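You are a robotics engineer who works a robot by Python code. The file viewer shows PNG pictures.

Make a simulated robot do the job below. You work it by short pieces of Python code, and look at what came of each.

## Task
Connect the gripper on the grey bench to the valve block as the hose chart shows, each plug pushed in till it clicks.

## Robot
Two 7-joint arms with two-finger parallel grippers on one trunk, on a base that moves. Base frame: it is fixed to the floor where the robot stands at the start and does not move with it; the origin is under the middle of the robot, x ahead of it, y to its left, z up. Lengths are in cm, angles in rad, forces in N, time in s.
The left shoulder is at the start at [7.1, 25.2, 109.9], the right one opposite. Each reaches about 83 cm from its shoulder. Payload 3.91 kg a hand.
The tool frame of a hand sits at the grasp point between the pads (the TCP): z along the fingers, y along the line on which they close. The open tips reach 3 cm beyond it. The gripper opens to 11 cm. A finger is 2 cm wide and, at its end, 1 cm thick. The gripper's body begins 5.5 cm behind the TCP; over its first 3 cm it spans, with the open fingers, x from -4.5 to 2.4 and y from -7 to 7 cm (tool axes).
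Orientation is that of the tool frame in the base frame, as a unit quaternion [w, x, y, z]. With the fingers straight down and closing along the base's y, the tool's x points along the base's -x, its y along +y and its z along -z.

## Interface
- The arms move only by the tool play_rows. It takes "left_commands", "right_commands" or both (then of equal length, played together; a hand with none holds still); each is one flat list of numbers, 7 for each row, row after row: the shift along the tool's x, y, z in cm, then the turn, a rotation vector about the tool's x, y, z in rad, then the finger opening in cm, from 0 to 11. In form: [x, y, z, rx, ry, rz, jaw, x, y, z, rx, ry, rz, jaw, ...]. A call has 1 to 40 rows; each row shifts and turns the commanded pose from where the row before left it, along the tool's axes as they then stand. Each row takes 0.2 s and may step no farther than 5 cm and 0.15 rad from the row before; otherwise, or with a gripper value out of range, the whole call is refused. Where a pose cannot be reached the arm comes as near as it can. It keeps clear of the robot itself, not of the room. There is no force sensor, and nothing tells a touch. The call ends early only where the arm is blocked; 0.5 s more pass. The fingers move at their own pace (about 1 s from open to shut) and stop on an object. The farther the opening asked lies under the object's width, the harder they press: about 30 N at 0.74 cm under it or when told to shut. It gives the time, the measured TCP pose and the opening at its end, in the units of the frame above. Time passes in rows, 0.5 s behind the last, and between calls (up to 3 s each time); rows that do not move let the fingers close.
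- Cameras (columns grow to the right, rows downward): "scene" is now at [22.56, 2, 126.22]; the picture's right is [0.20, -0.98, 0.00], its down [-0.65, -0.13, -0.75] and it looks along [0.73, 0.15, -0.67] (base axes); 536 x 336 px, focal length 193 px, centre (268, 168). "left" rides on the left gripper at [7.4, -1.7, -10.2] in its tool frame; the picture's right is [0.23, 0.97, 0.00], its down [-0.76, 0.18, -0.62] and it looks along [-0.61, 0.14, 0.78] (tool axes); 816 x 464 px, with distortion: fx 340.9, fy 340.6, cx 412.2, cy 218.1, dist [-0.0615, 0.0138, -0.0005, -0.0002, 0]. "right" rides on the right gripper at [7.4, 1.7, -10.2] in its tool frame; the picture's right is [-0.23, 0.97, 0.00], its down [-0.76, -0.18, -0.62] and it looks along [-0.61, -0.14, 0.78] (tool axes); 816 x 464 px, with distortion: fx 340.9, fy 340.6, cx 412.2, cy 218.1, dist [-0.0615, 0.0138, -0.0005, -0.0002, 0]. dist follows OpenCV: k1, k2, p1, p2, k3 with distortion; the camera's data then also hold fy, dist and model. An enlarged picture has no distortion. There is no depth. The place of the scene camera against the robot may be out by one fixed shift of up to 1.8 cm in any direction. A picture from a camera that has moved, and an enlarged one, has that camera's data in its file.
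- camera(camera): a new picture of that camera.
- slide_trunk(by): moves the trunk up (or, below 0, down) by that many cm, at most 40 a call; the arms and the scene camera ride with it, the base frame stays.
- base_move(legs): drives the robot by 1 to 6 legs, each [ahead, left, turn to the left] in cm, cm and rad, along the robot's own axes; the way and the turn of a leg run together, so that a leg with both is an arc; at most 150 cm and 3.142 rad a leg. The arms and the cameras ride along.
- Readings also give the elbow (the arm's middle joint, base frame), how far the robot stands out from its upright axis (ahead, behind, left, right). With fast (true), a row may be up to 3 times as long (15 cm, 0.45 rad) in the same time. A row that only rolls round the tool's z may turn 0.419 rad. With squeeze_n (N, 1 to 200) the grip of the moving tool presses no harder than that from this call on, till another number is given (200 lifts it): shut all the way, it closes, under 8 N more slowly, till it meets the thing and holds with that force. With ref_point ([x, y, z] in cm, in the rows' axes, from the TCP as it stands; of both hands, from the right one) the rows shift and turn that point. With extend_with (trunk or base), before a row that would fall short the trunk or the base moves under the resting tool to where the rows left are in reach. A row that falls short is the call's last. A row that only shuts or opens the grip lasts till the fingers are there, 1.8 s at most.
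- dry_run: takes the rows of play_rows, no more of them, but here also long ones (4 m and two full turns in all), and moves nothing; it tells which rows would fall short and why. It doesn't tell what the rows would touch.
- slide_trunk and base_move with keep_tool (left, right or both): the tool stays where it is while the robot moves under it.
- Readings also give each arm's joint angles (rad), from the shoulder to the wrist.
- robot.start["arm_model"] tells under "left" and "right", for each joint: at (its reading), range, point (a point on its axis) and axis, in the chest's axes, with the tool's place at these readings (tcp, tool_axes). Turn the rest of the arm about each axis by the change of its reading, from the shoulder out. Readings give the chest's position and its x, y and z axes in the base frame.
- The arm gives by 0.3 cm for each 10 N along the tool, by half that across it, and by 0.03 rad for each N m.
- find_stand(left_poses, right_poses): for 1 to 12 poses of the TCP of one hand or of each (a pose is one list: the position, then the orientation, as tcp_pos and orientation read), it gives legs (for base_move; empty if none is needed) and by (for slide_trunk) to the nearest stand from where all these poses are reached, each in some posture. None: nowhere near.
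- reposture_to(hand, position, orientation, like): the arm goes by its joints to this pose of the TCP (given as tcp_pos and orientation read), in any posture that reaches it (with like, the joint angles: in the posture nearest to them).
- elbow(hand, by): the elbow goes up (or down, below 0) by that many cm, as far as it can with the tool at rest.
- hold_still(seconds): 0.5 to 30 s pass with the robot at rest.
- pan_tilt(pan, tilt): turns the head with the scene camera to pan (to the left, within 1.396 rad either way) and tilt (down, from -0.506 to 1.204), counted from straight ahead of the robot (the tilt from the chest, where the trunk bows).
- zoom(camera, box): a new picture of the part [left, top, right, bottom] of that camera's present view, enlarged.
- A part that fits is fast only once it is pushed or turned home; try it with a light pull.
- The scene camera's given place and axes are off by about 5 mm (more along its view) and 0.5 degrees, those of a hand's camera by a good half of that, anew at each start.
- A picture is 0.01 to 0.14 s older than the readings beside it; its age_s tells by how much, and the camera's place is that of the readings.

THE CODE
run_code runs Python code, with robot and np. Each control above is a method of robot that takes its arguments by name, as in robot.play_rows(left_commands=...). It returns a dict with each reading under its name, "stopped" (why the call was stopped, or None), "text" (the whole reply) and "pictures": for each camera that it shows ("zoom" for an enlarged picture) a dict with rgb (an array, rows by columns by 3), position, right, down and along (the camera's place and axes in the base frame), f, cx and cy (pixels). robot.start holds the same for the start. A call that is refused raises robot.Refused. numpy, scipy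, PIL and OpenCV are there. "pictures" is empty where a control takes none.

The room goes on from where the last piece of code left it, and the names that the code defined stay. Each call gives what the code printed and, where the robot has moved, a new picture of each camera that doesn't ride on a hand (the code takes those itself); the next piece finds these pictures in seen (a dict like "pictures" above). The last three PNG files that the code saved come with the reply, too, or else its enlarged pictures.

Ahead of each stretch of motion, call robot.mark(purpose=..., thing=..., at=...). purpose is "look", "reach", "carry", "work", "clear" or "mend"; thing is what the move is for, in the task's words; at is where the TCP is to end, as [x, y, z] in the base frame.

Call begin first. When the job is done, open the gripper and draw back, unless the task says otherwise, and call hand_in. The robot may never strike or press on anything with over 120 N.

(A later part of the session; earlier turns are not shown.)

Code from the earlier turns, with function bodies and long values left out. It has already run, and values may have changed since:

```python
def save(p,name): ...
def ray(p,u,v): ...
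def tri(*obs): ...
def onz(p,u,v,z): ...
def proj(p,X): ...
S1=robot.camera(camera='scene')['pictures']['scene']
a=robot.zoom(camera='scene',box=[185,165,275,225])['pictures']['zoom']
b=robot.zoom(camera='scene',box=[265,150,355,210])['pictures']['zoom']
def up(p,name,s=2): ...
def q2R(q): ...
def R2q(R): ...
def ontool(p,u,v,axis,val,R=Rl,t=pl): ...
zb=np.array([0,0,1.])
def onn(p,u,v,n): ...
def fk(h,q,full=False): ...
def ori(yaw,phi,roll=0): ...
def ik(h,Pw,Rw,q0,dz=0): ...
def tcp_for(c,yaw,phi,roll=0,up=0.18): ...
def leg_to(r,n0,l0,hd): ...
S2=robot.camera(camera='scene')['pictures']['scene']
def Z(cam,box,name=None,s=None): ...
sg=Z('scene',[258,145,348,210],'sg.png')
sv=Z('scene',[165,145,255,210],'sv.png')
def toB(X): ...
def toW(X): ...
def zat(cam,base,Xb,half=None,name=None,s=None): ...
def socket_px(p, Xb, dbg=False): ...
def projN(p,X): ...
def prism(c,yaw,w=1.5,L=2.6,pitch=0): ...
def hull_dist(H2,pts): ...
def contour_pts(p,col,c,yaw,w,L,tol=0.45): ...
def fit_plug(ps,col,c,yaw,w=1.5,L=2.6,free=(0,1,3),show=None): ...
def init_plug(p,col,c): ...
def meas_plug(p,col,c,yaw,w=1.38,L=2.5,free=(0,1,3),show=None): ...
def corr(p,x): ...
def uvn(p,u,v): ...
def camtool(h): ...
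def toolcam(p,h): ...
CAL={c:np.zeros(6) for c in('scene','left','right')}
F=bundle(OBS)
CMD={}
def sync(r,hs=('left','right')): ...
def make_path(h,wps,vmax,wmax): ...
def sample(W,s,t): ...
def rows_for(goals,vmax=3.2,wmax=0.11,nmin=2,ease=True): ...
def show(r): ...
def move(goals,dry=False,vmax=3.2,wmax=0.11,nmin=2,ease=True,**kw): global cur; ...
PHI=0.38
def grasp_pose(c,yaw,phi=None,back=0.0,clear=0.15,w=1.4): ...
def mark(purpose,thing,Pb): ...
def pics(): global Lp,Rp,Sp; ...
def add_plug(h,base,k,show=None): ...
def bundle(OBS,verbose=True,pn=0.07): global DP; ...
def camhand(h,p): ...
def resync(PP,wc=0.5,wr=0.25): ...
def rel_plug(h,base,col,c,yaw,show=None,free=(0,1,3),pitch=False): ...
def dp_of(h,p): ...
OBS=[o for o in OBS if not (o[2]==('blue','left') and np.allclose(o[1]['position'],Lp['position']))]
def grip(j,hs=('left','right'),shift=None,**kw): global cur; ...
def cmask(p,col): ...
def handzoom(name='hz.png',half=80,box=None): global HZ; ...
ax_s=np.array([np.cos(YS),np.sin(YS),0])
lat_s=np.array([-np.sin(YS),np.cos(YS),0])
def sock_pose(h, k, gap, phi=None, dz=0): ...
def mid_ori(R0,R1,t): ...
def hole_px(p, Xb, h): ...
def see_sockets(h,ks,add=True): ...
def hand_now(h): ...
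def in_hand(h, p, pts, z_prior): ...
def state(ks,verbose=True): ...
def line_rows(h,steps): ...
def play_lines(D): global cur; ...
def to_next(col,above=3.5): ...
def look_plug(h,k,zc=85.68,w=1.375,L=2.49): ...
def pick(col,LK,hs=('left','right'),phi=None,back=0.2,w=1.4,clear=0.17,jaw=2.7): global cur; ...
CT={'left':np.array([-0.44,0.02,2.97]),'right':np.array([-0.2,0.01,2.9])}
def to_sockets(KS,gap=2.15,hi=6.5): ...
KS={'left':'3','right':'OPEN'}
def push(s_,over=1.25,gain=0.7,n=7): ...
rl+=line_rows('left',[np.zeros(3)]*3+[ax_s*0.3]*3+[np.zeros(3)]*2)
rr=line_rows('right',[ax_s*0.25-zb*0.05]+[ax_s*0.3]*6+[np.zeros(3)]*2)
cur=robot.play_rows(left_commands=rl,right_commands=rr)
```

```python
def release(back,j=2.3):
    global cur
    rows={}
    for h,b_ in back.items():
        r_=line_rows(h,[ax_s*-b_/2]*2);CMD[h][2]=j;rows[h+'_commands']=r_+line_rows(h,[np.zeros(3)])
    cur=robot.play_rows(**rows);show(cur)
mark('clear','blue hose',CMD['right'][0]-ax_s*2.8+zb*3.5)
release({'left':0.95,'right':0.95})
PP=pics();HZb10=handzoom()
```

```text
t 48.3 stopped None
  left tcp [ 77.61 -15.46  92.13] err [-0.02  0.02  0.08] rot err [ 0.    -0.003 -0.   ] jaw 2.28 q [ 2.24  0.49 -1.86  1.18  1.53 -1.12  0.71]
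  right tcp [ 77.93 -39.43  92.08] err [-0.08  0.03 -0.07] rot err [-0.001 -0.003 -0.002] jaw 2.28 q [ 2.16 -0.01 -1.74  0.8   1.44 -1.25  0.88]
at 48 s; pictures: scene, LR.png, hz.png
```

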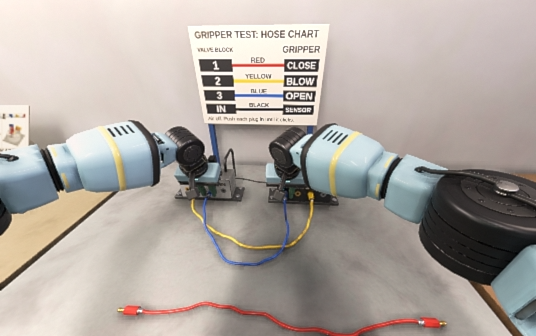

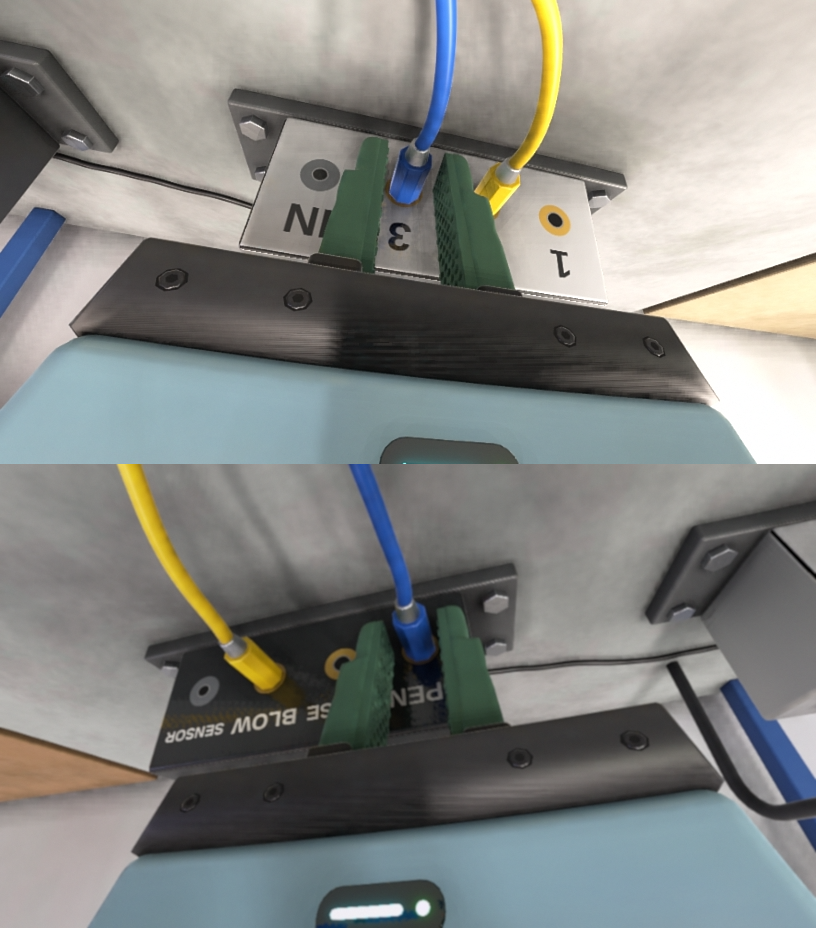

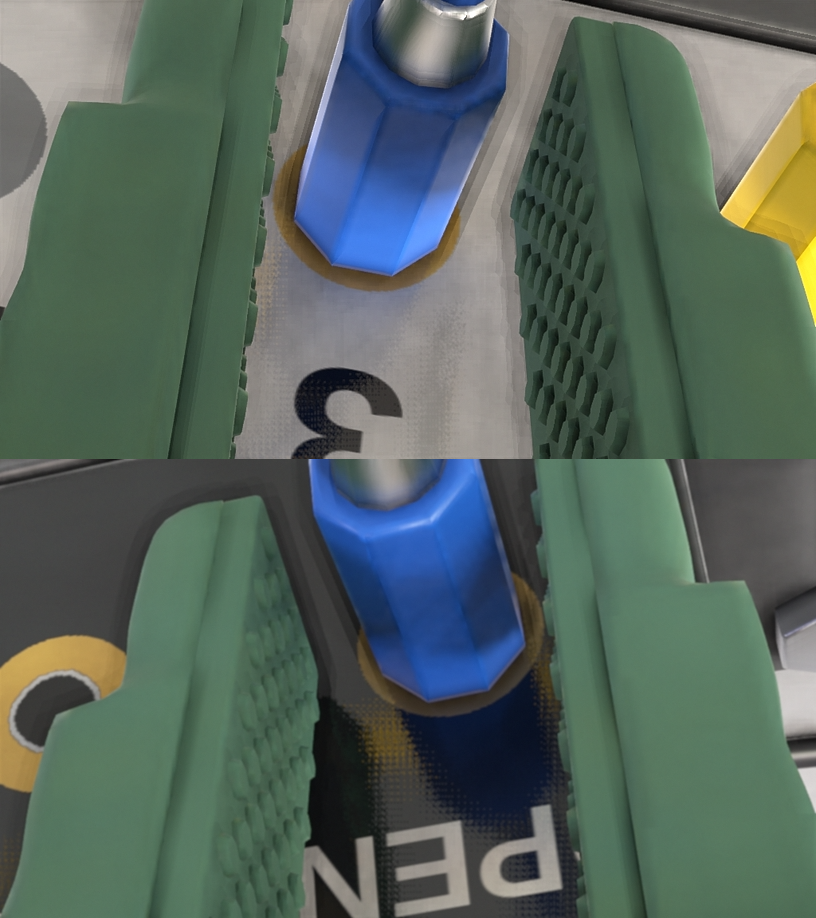

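```python
goals=to_next('red')
rows,_=rows_for(goals);dr=robot.dry_run(**rows);print(dr['text'])
if 'every row is in reach' in dr['text']:
    mark('reach','red hose plugs',goals['left'][-1][0]-zb*3.5)
    move(goals)
    PP=pics()
    LK={h:look_plug(h,('red',h)) for h in('left','right')}
```

```text
every row is in reach
t 53.1 stopped None
  left tcp [ 47.48 -10.88  91.84] err [0.06 0.15 0.06] rot err [-0.001 -0.002  0.003] jaw 3.39 q [ 2.49  0.82 -2.03  2.22  1.6  -1.65  2.92]
  right tcp [ 48.4  -64.07  92.05] err [-0.1  -0.14  0.27] rot err [-0.003  0.004 -0.003] jaw 3.39 q [ 2.39  0.82 -1.91  2.2   1.57 -1.73  2.89]
left ('red', 'left') fixed z [47.387 -9.806 85.68   1.596] 0.014 free z [47.359 -9.652 85.504  1.593] 0.006 prior [47.405 -9.768 85.708] cam-cmd [ 0.06  -0.017  0.086] read-cmd [0.058 0.147 0.064]
right ('red', 'right') fixed z [ 48.451 -65.229  85.68   -1.555] 0.006 free z [ 48.448 -65.251  85.657  -1.555] 0.005 prior [ 48.524 -65.192  85.701] cam-cmd [-0.099 -0.027  0.299] read-cmd [-0.096 -0.142  0.274]
at 53 s; pictures: scene, LR.png, fit_left.png, fit_right.png
```

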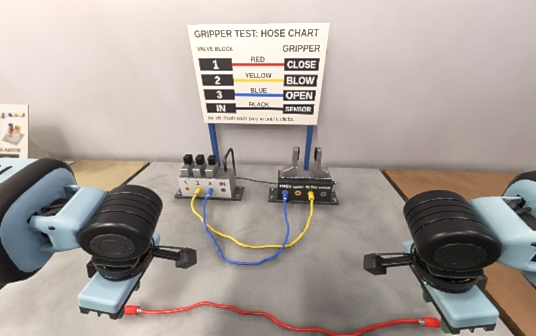

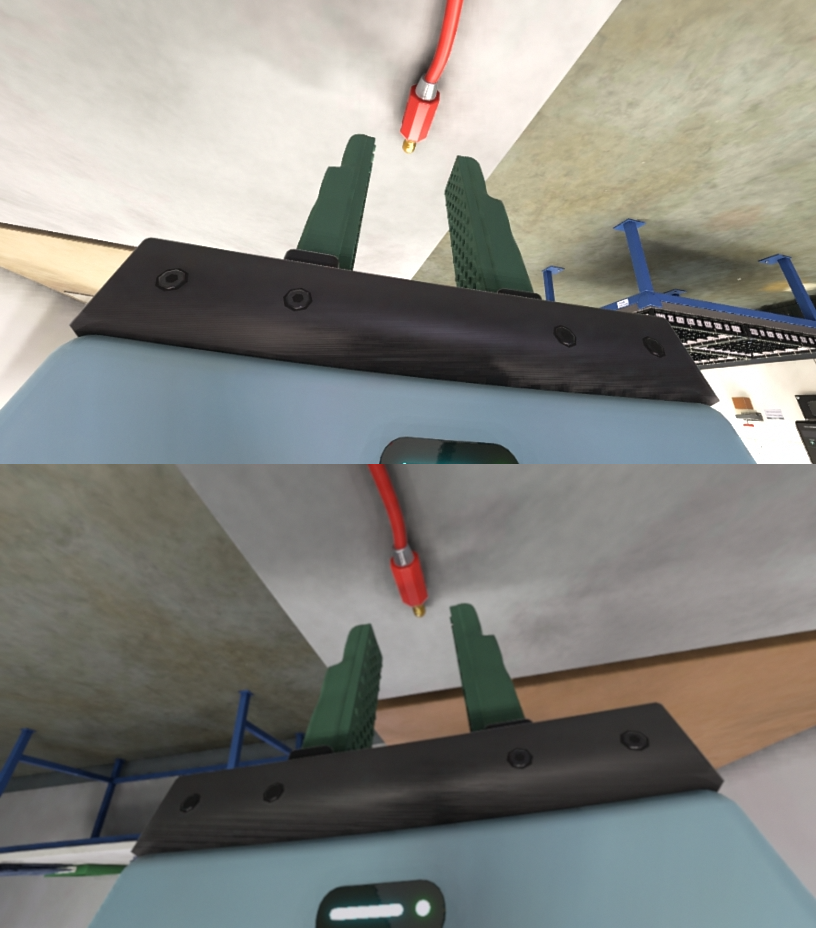

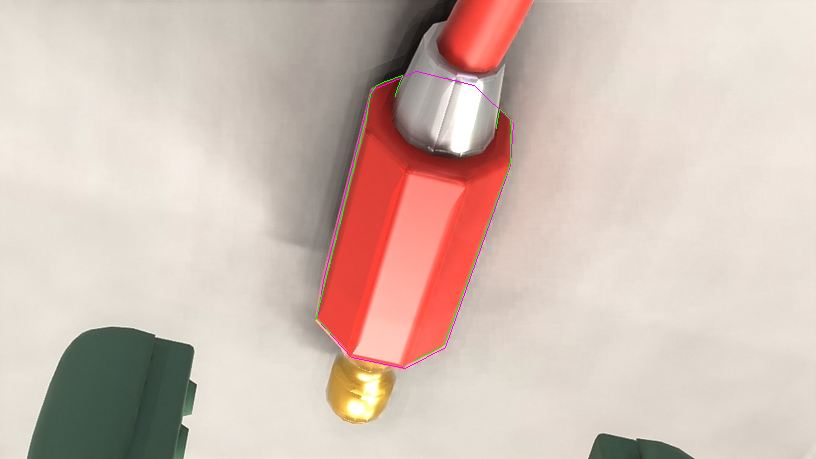

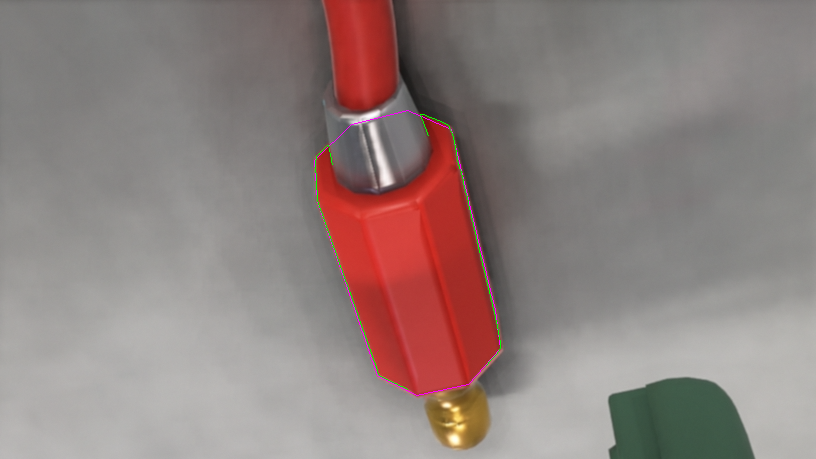

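```python
pick('red',LK)
PP=pics()
sv2=Z('scene',[160,145,250,210],'sv.png');sg2=Z('scene',[258,145,348,210],'sg.png')
HZr=handzoom()
for h in('left','right'): print(h,camhand(h,PP[h])[0])
```

```text
t 54.9 stopped None
  left tcp [ 47.27 -10.89  88.23] err [-0.08  0.15  0.09] rot err [ 0.002 -0.002  0.002] jaw 1.28 q [ 2.41  0.8  -2.07  2.21  1.52 -1.61  2.96]
  right tcp [ 48.33 -64.    88.17] err [-0.2  -0.1   0.18] rot err [-0.007 -0.001  0.002] jaw 1.28 q [ 2.31  0.81 -1.95  2.19  1.48 -1.68  2.92]
left [ 47.233 -10.921  88.187]
right [ 48.472 -63.901  88.213]
at 55 s; pictures: scene, sv.png, sg.png, hz.png
```

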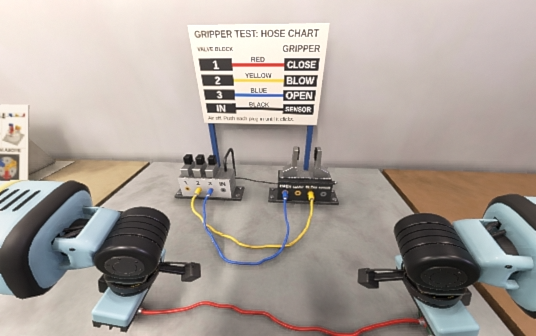

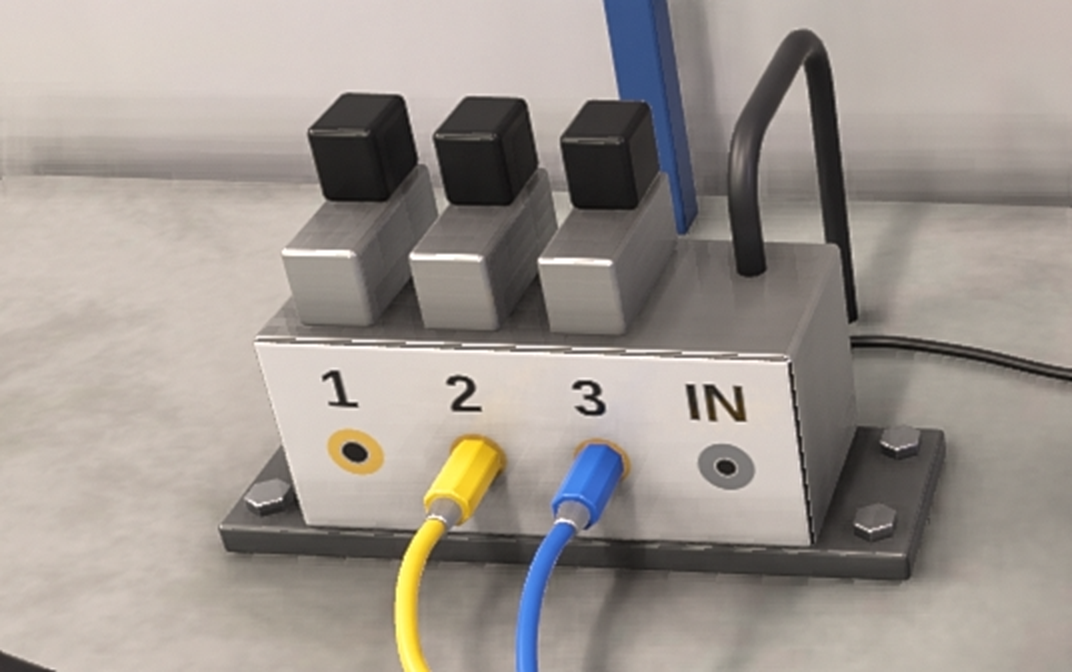

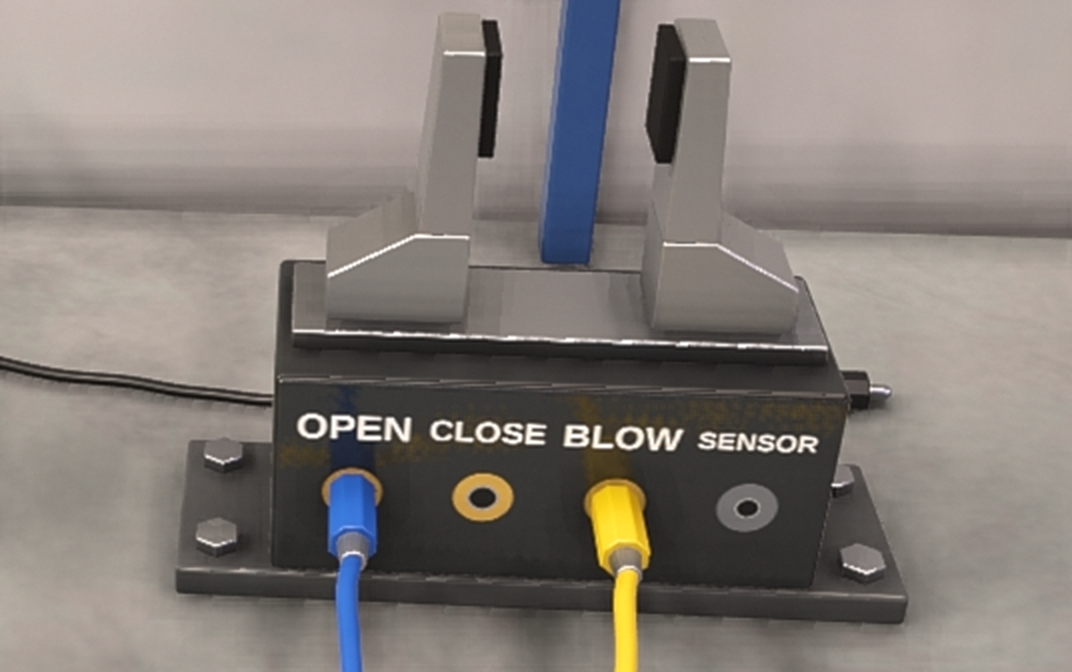

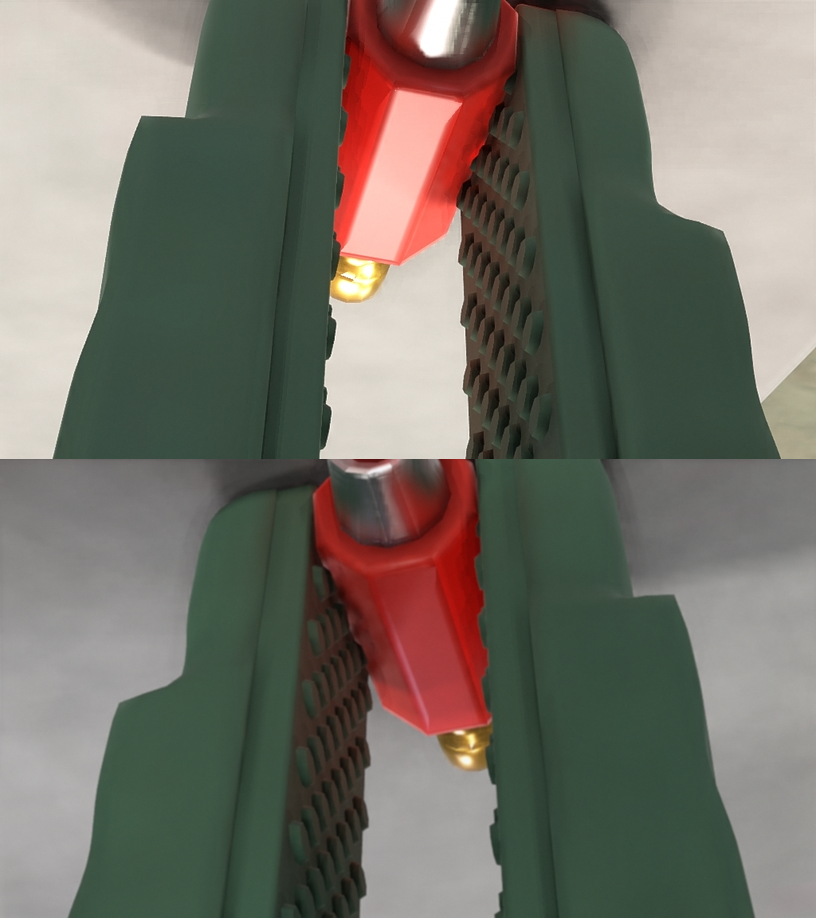

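```python
UT=np.array([-np.sin(PHI),0,-np.cos(PHI)])
CT['left']=in_hand('left',HZr['left'],[((0.29,0.7),(400,265)),((0.7,0.29),(446,237))],UT*-2.55).mean(0)
CT['right']=in_hand('right',HZr['right'],[((-0.29,0.7),(430,276)),((-0.7,0.29),(384,250))],UT*-2.53).mean(0)
print(CT)
resync(PP,0.3,0.3)
KS={'left':'1','right':'CLOSE'}
goals=to_sockets(KS,hi=7.5)
for h in goals: goals[h][2]=(goals[h][2][0]+zb*0.6,)+goals[h][2][1:]
rows,_=rows_for(goals);dr=robot.dry_run(**rows);print(dr['text'])
if 'every row is in reach' in dr['text']:
    mark('carry','red hose',goals['left'][-1][0])
    move(goals)
    PP=pics();HZr1=handzoom()
    see_sockets('left',['IN']);see_sockets('right',['SENSOR'])
    F.update(bundle(OBS,False));s_=state(KS)
```

```text
{'left': array([-0.254,  0.031,  2.847]), 'right': array([-0.272, -0.003,  2.833])}
left cam-cmd [-0.12  0.12  0.05] [ 0.003 -0.001  0.002] read-cmd [-0.08  0.15  0.09] [ 0.002 -0.002  0.002]
right cam-cmd [-0.06 -0.    0.22] [-0.006 -0.001  0.   ] read-cmd [-0.2  -0.1   0.18] [-0.007 -0.001  0.002]
every row is in reach
t 59.0 stopped None
  left tcp [75.84 -7.34 92.13] err [-0.01  0.09  0.08] rot err [-0.004 -0.006 -0.001] jaw 1.28 q [ 2.3   0.68 -1.93  1.28  1.57 -1.07  0.61]
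  right tcp [ 75.2  -43.65  92.05] err [-0.17 -0.28  0.02] rot err [-0.001  0.001 -0.001] jaw 1.28 q [ 2.21  0.19 -1.78  1.13  1.43 -1.24  1.01]
left IN size [0.49 0.75] seen-expected [-0.047  0.026]
right SENSOR size [0.48 0.65] seen-expected [0.046 0.095]
left 1 gap, lateral, up to socket [ 2.15   0.078 -0.026] hand-cmd [-0.015 -0.076  0.028] axis [ 1.    -0.013  0.004]
right CLOSE gap, lateral, up to socket [ 2.274  0.185 -0.099] hand-cmd [-0.131 -0.184  0.104] axis [ 1.    -0.016  0.001]
at 59 s; pictures: scene, LR.png, hz.png
```

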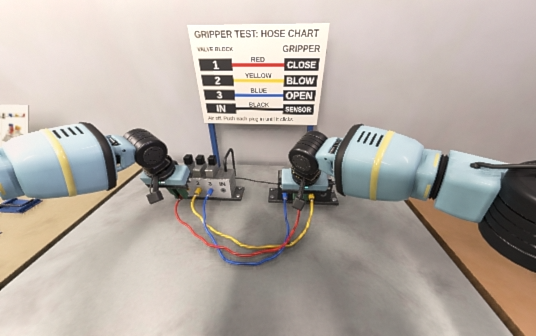

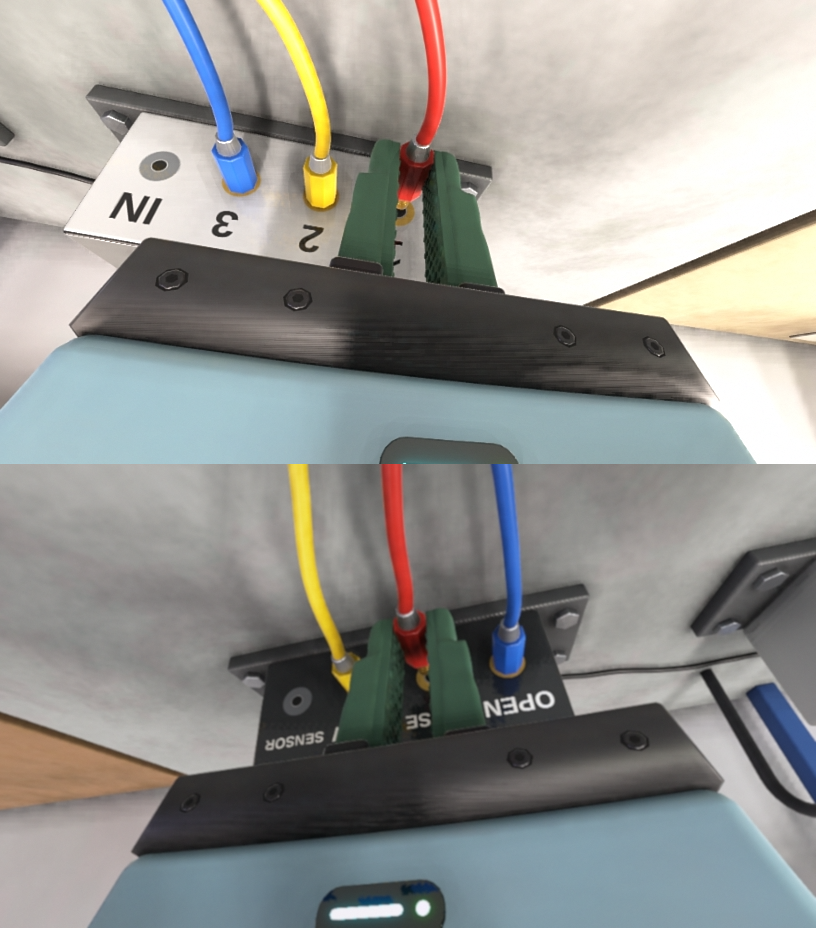

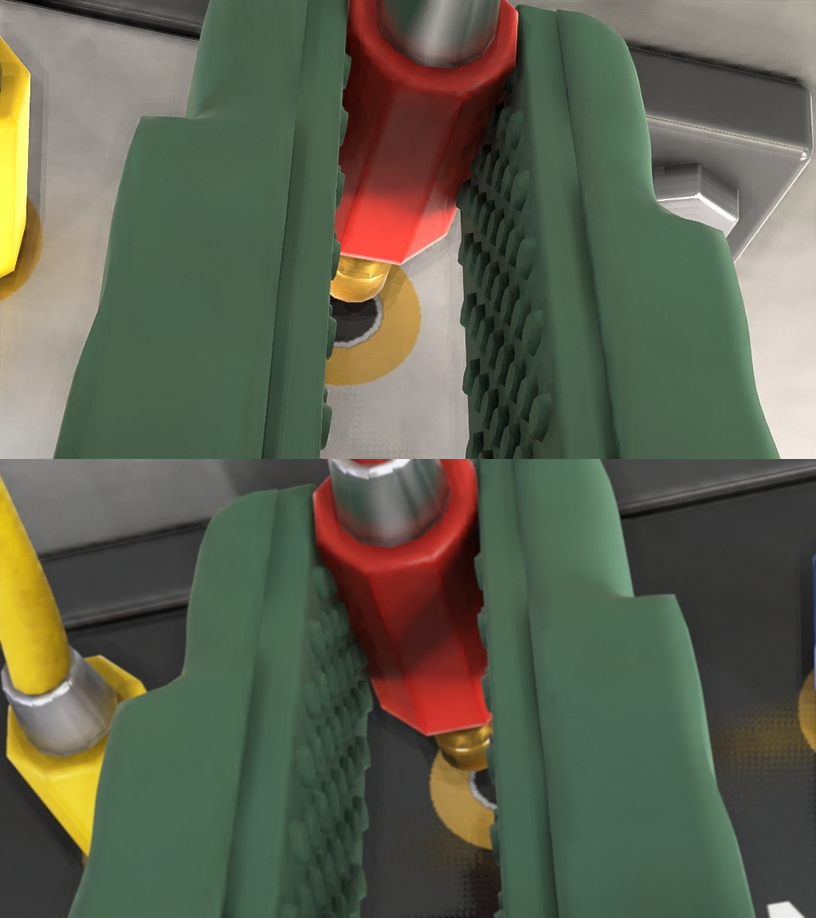

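```python
s_['left'][1]=0.05;s_['right'][1]=0.22
mark('work','red plugs in socket 1 and CLOSE',CMD['left'][0]+ax_s*s_['left'][0])
push(s_,over=1.3,gain=0.8)
PP=pics();HZr2=handzoom()
see_sockets('left',['IN']);see_sockets('right',['SENSOR'])
F.update(bundle(OBS,False));s_=state(KS)
```

```text
t 61.0 stopped None
  left tcp [78.1  -7.47 91.97] err [-1.19 -0.03 -0.06] rot err [0.001 0.013 0.001] jaw 1.25 q [ 2.24  0.58 -1.89  1.06  1.63 -1.1   0.49]
  right tcp [ 77.64 -43.21  92.01] err [-1.3   0.03  0.06] rot err [-0.006  0.021 -0.005] jaw 1.29 q [ 2.16  0.08 -1.74  0.87  1.46 -1.25  0.85]
left IN size [0.46 0.77] seen-expected [ 0.145 -0.106]
right SENSOR size [0.44 0.66] seen-expected [-0.004 -0.061]
left 1 gap, lateral, up to socket [-0.117  0.006  0.041] hand-cmd [-1.142 -0.029 -0.001] axis [ 1.    -0.012 -0.017]
right CLOSE gap, lateral, up to socket [-0.108 -0.059  0.008] hand-cmd [-1.261 -0.073  0.096] axis [ 1.    -0.02  -0.021]
at 61 s; pictures: scene, LR.png, hz.png
```

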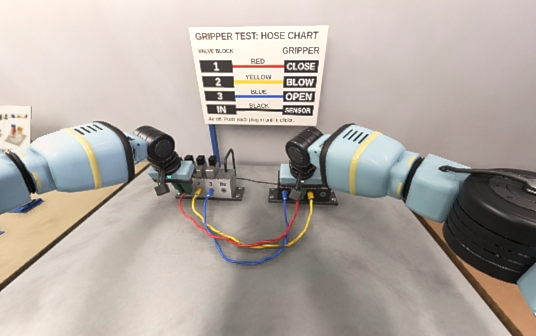

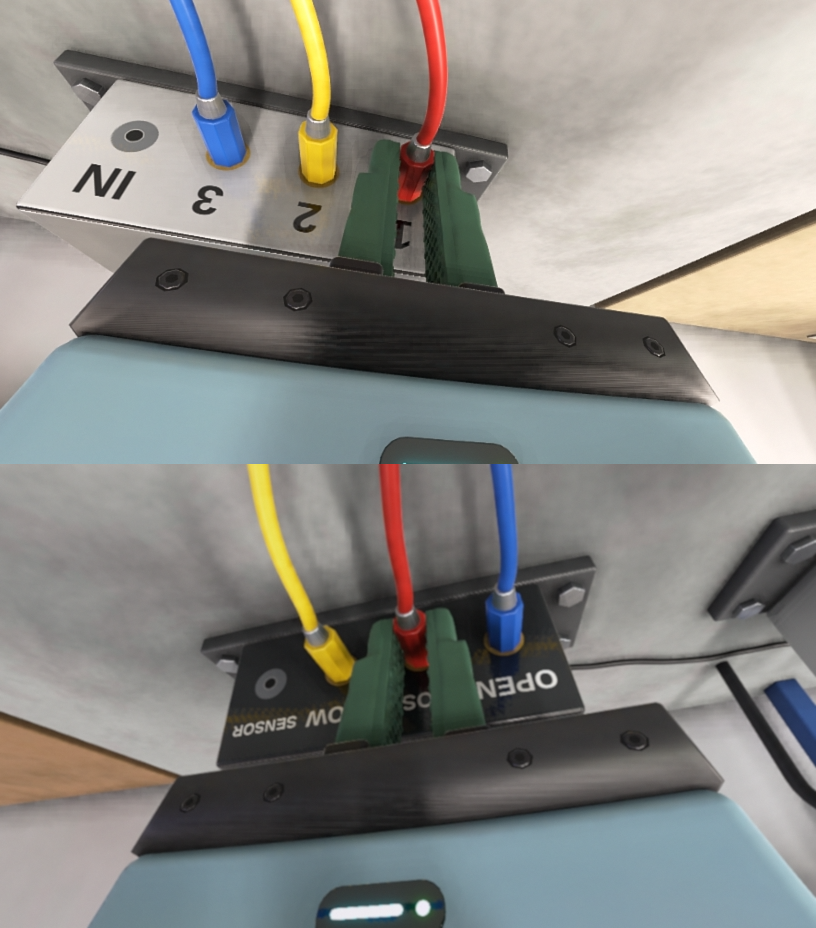

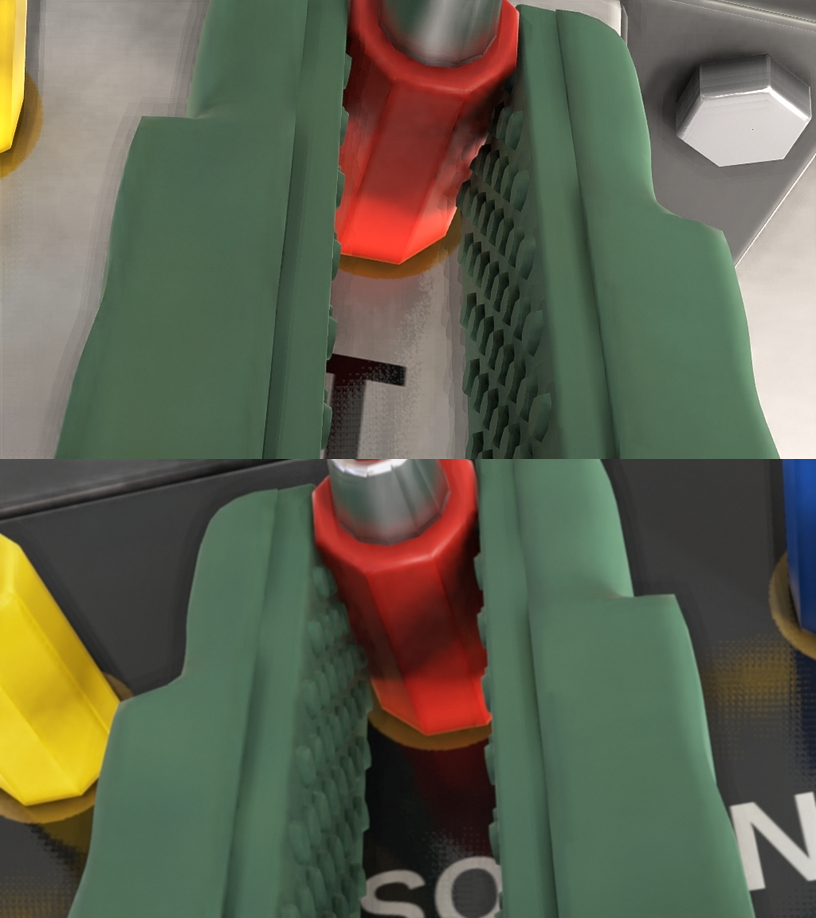

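```python
play_lines({h:[ax_s*-0.425]*3 for h in KS})
PP=pics();HZr3=handzoom()
see_sockets('left',['IN']);see_sockets('right',['SENSOR'])
F.update(bundle(OBS,False));s_=state(KS)
```

```text
t 62.0 stopped None
  left tcp [78.22 -7.41 91.97] err [ 0.2   0.01 -0.06] rot err [-0.002 -0.009  0.004] jaw 1.25 q [ 2.26  0.61 -1.89  1.14  1.59 -1.08  0.54]
  right tcp [ 77.61 -43.21  91.96] err [-0.06  0.01  0.01] rot err [-0.003  0.006 -0.005] jaw 1.29 q [ 2.17  0.11 -1.74  0.94  1.44 -1.24  0.9 ]
left IN size [0.47 0.77] seen-expected [-0.009 -0.115]
right SENSOR size [0.45 0.65] seen-expected [-0.036 -0.158]
left 1 gap, lateral, up to socket [-0.108  0.026  0.087] hand-cmd [ 0.059 -0.063 -0.086] axis [ 1.    -0.008  0.008]
right CLOSE gap, lateral, up to socket [-0.136 -0.031  0.055] hand-cmd [ 0.007 -0.129  0.026] axis [ 1.    -0.019 -0.008]
at 62 s; pictures: scene, LR.png, hz.png
```

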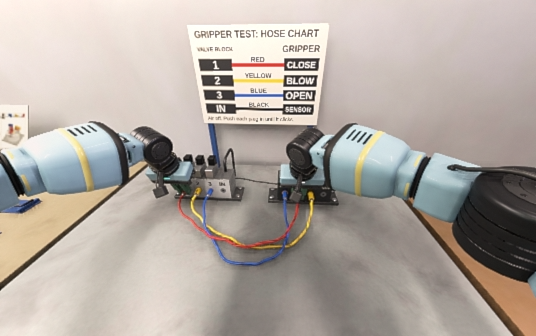

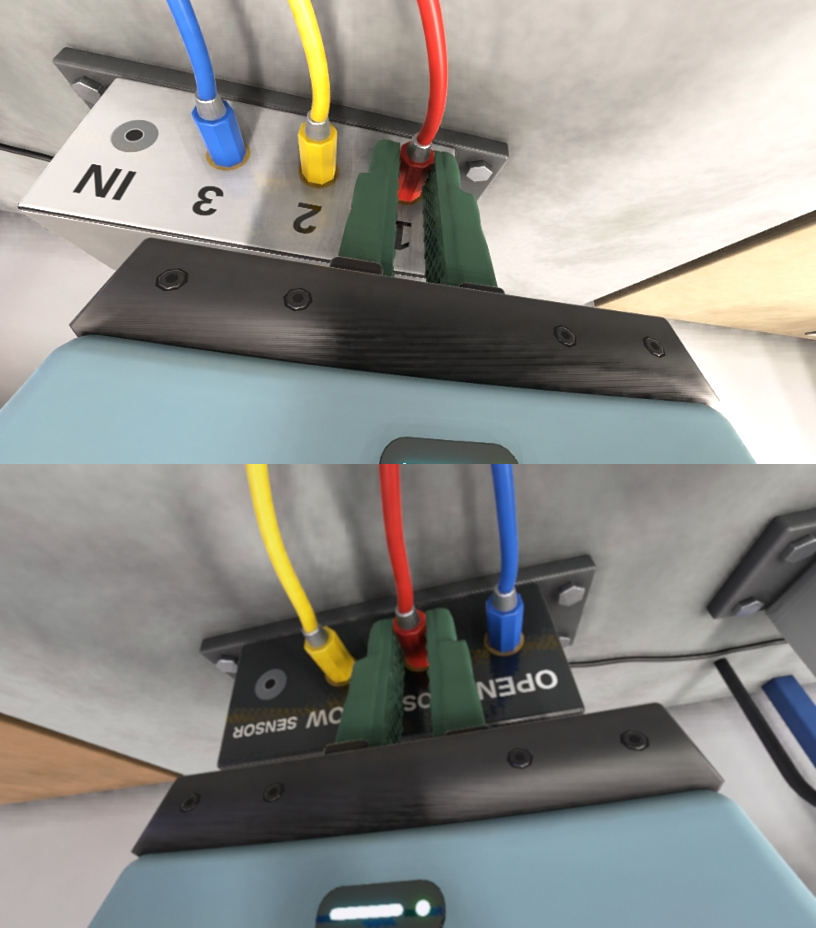

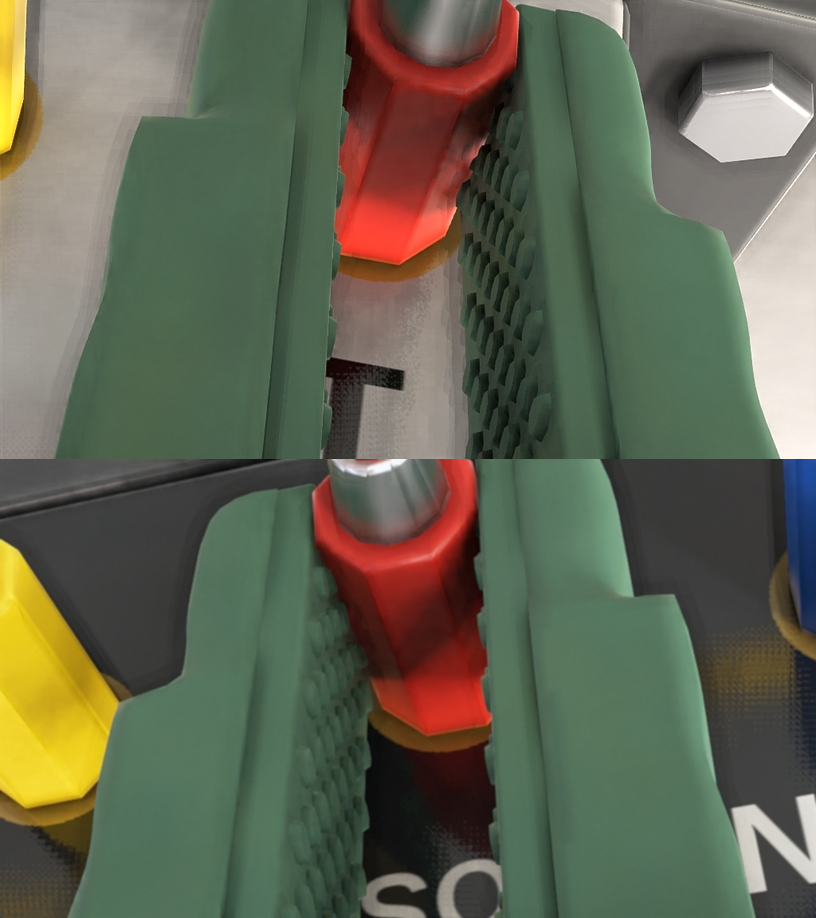

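```python
mark('clear','red hose',CMD['right'][0]-ax_s*2+zb*3.5)
rows={}
for h in KS:
    CMD[h][2]=2.3;rows[h+'_commands']=line_rows(h,[np.zeros(3)])
cur=robot.play_rows(**rows);show(cur)
PP=pics();HZr4=handzoom()
Lt=corr(toolcam(Lp,'left'),CAL['left'])
def onpl(p,u,v,ax,val):
    o,d=ray(p,u,v);return o+d*(val-o[ax])/d[ax]
print('rail',[onpl(Lt,u,v,0,2.3) for u,v in[(148,238),(662,315),(72,328),(718,403),(60,345),(0,412),(755,462)]])
C_=lambda p:corr(p,CAL['scene'])
def tb(*o):
    X,e_=tri(*[(C_(p),u/2,v/2) for p,u,v in o]);return toB(X),e_
print('jaw R front top',tb((b,717,73),(sg,729,68)),tb((b,688,77),(sg,688,67)),'rear top',tb((b,672,46),(sg,716,27)))
print('jaw L front top',tb((b,503,97),(sg,445,63)))
print('body top front R',tb((b,825,340),(sg,846,404)),'top rear L',tb((b,313,319),(sg,281,268)),'plate front R',tb((b,795,306),(sg,826,356)))
print('jaw base R',tb((b,766,262),(sg,796,297)))
print('valve top rear R',tb((a,795,212),(sv,788,252)),'loop top',tb((a,685,30),(sv,755,47)),'loop root',tb((a,736,247),(sv,701,280)))
print('chart',[toB(tri((C_(S1),*u),(C_(S2),*v))[0]) for u,v in[((202,64),(188,26.5)),((311,66),(329.5,24)),((212,147),(204.5,124)),((308,139),(317,125.5))]])
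oz=lambda p,u,v,z:toB(onz(C_(p),u/2,v/2,z))
print('foot',oz(sv2,851,322,85),'post',oz(sg2,565,263,85),oz(sv2,685,233,85))
print('black L',[oz(a,u,v,85.6) for u,v in[(148,433),(174,425),(250,417),(280,412)]])
print('black R',[oz(sg2,u,v,85.6) for u,v in[(869,391),(891,391)]],'width',np.linalg.norm(toW(oz(sg2,860,390,85.6))-sg2['position'])*38/2/sg2['f'])
print('cable',[oz(sv2,u,v,85.2) for u,v in[(852,341),(950,348),(1070,374)]],[oz(sg2,u,v,85.2) for u,v in[(0,362),(130,380),(270,400)]])
x,e_=fit_plug([C_(a)],'blk',np.array([92,-1.5,85.6]),1.62,1.2,2.5,(0,1,3,4,5),show='fit.png');print(x,e_)
```

```text
t 62.5 stopped None
  left tcp [77.96 -7.52 92.22] err [-0.06 -0.09  0.19] rot err [-0.002 -0.    -0.005] jaw 2.27 q [ 2.26  0.61 -1.89  1.14  1.6  -1.09  0.53]
  right tcp [ 77.73 -43.2   91.79] err [ 0.06  0.02 -0.16] rot err [-0.001 -0.003 -0.002] jaw 2.27 q [ 2.17  0.11 -1.75  0.94  1.43 -1.24  0.9 ]
rail [array([ 2.3  , -5.435, -5.57 ]), array([ 2.3  ,  5.418, -5.464]), array([ 2.3  , -5.405, -7.447]), array([ 2.3  ,  5.394, -7.448]), array([ 2.3  , -5.374, -7.705]), array([ 2.3  , -5.382, -8.55 ]), array([ 2.3  ,  5.358, -8.401])]
jaw R front top (array([ 82.735, -49.671, 103.14 ]), [0.06, 0.06]) (array([ 82.69 , -48.527, 103.15 ]), [0.07, 0.07]) rear top (array([ 85.866, -49.876, 102.99 ]), [0.04, 0.04])
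jaw L front top (array([ 82.966, -41.724, 103.07 ]), [0.0, 0.0])
body top front R (array([ 80.676, -54.089,  93.19 ]), [0.05, 0.05]) top rear L (array([ 87.418, -37.226,  93.32 ]), [0.01, 0.01]) plate front R (array([ 82.074, -53.695,  93.94 ]), [0.06, 0.06])
jaw base R (array([ 82.748, -52.696,  95.56 ]), [0.08, 0.08])
valve top rear R (array([ 87.942, -21.941,  93.12 ]), [0.05, 0.05]) loop top (array([ 95.105, -19.65 ,  97.3  ]), [0.05, 0.05]) loop root (array([ 85.969, -19.467,  93.19 ]), [0.02, 0.02])
chart [array([102.097,  -8.713, 134.98 ]), array([102.966, -51.216, 135.13 ]), array([102.103,  -8.489, 104.83 ]), array([ 99.74 , -50.745, 105.37 ])]
foot [ 95.704 -20.032  85.   ] post [101.545 -48.848  85.   ] [102.134 -11.673  85.   ]
black L [array([92.474,  0.574, 85.6  ]), array([92.717, -0.289, 85.6  ]), array([92.425, -2.862, 85.6  ]), array([92.429, -3.889, 85.6  ])]
black R [array([ 92.115, -58.723,  85.6  ]), array([ 92.155, -59.52 ,  85.6  ])] width 1.4762142178905577
cable [array([ 94.085, -20.418,  85.2  ]), array([ 93.795, -24.248,  85.2  ]), array([ 92.292, -29.002,  85.2  ])] [array([ 92.976, -26.779,  85.2  ]), array([ 92.039, -31.761,  85.2  ]), array([ 91.02 , -36.973,  85.2  ])]
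[92.33  -2.129 85.6    1.656  1.362  3.527] 0.053220336900184455
at 63 s; pictures: scene, LR.png, hz.png, fit.png
```

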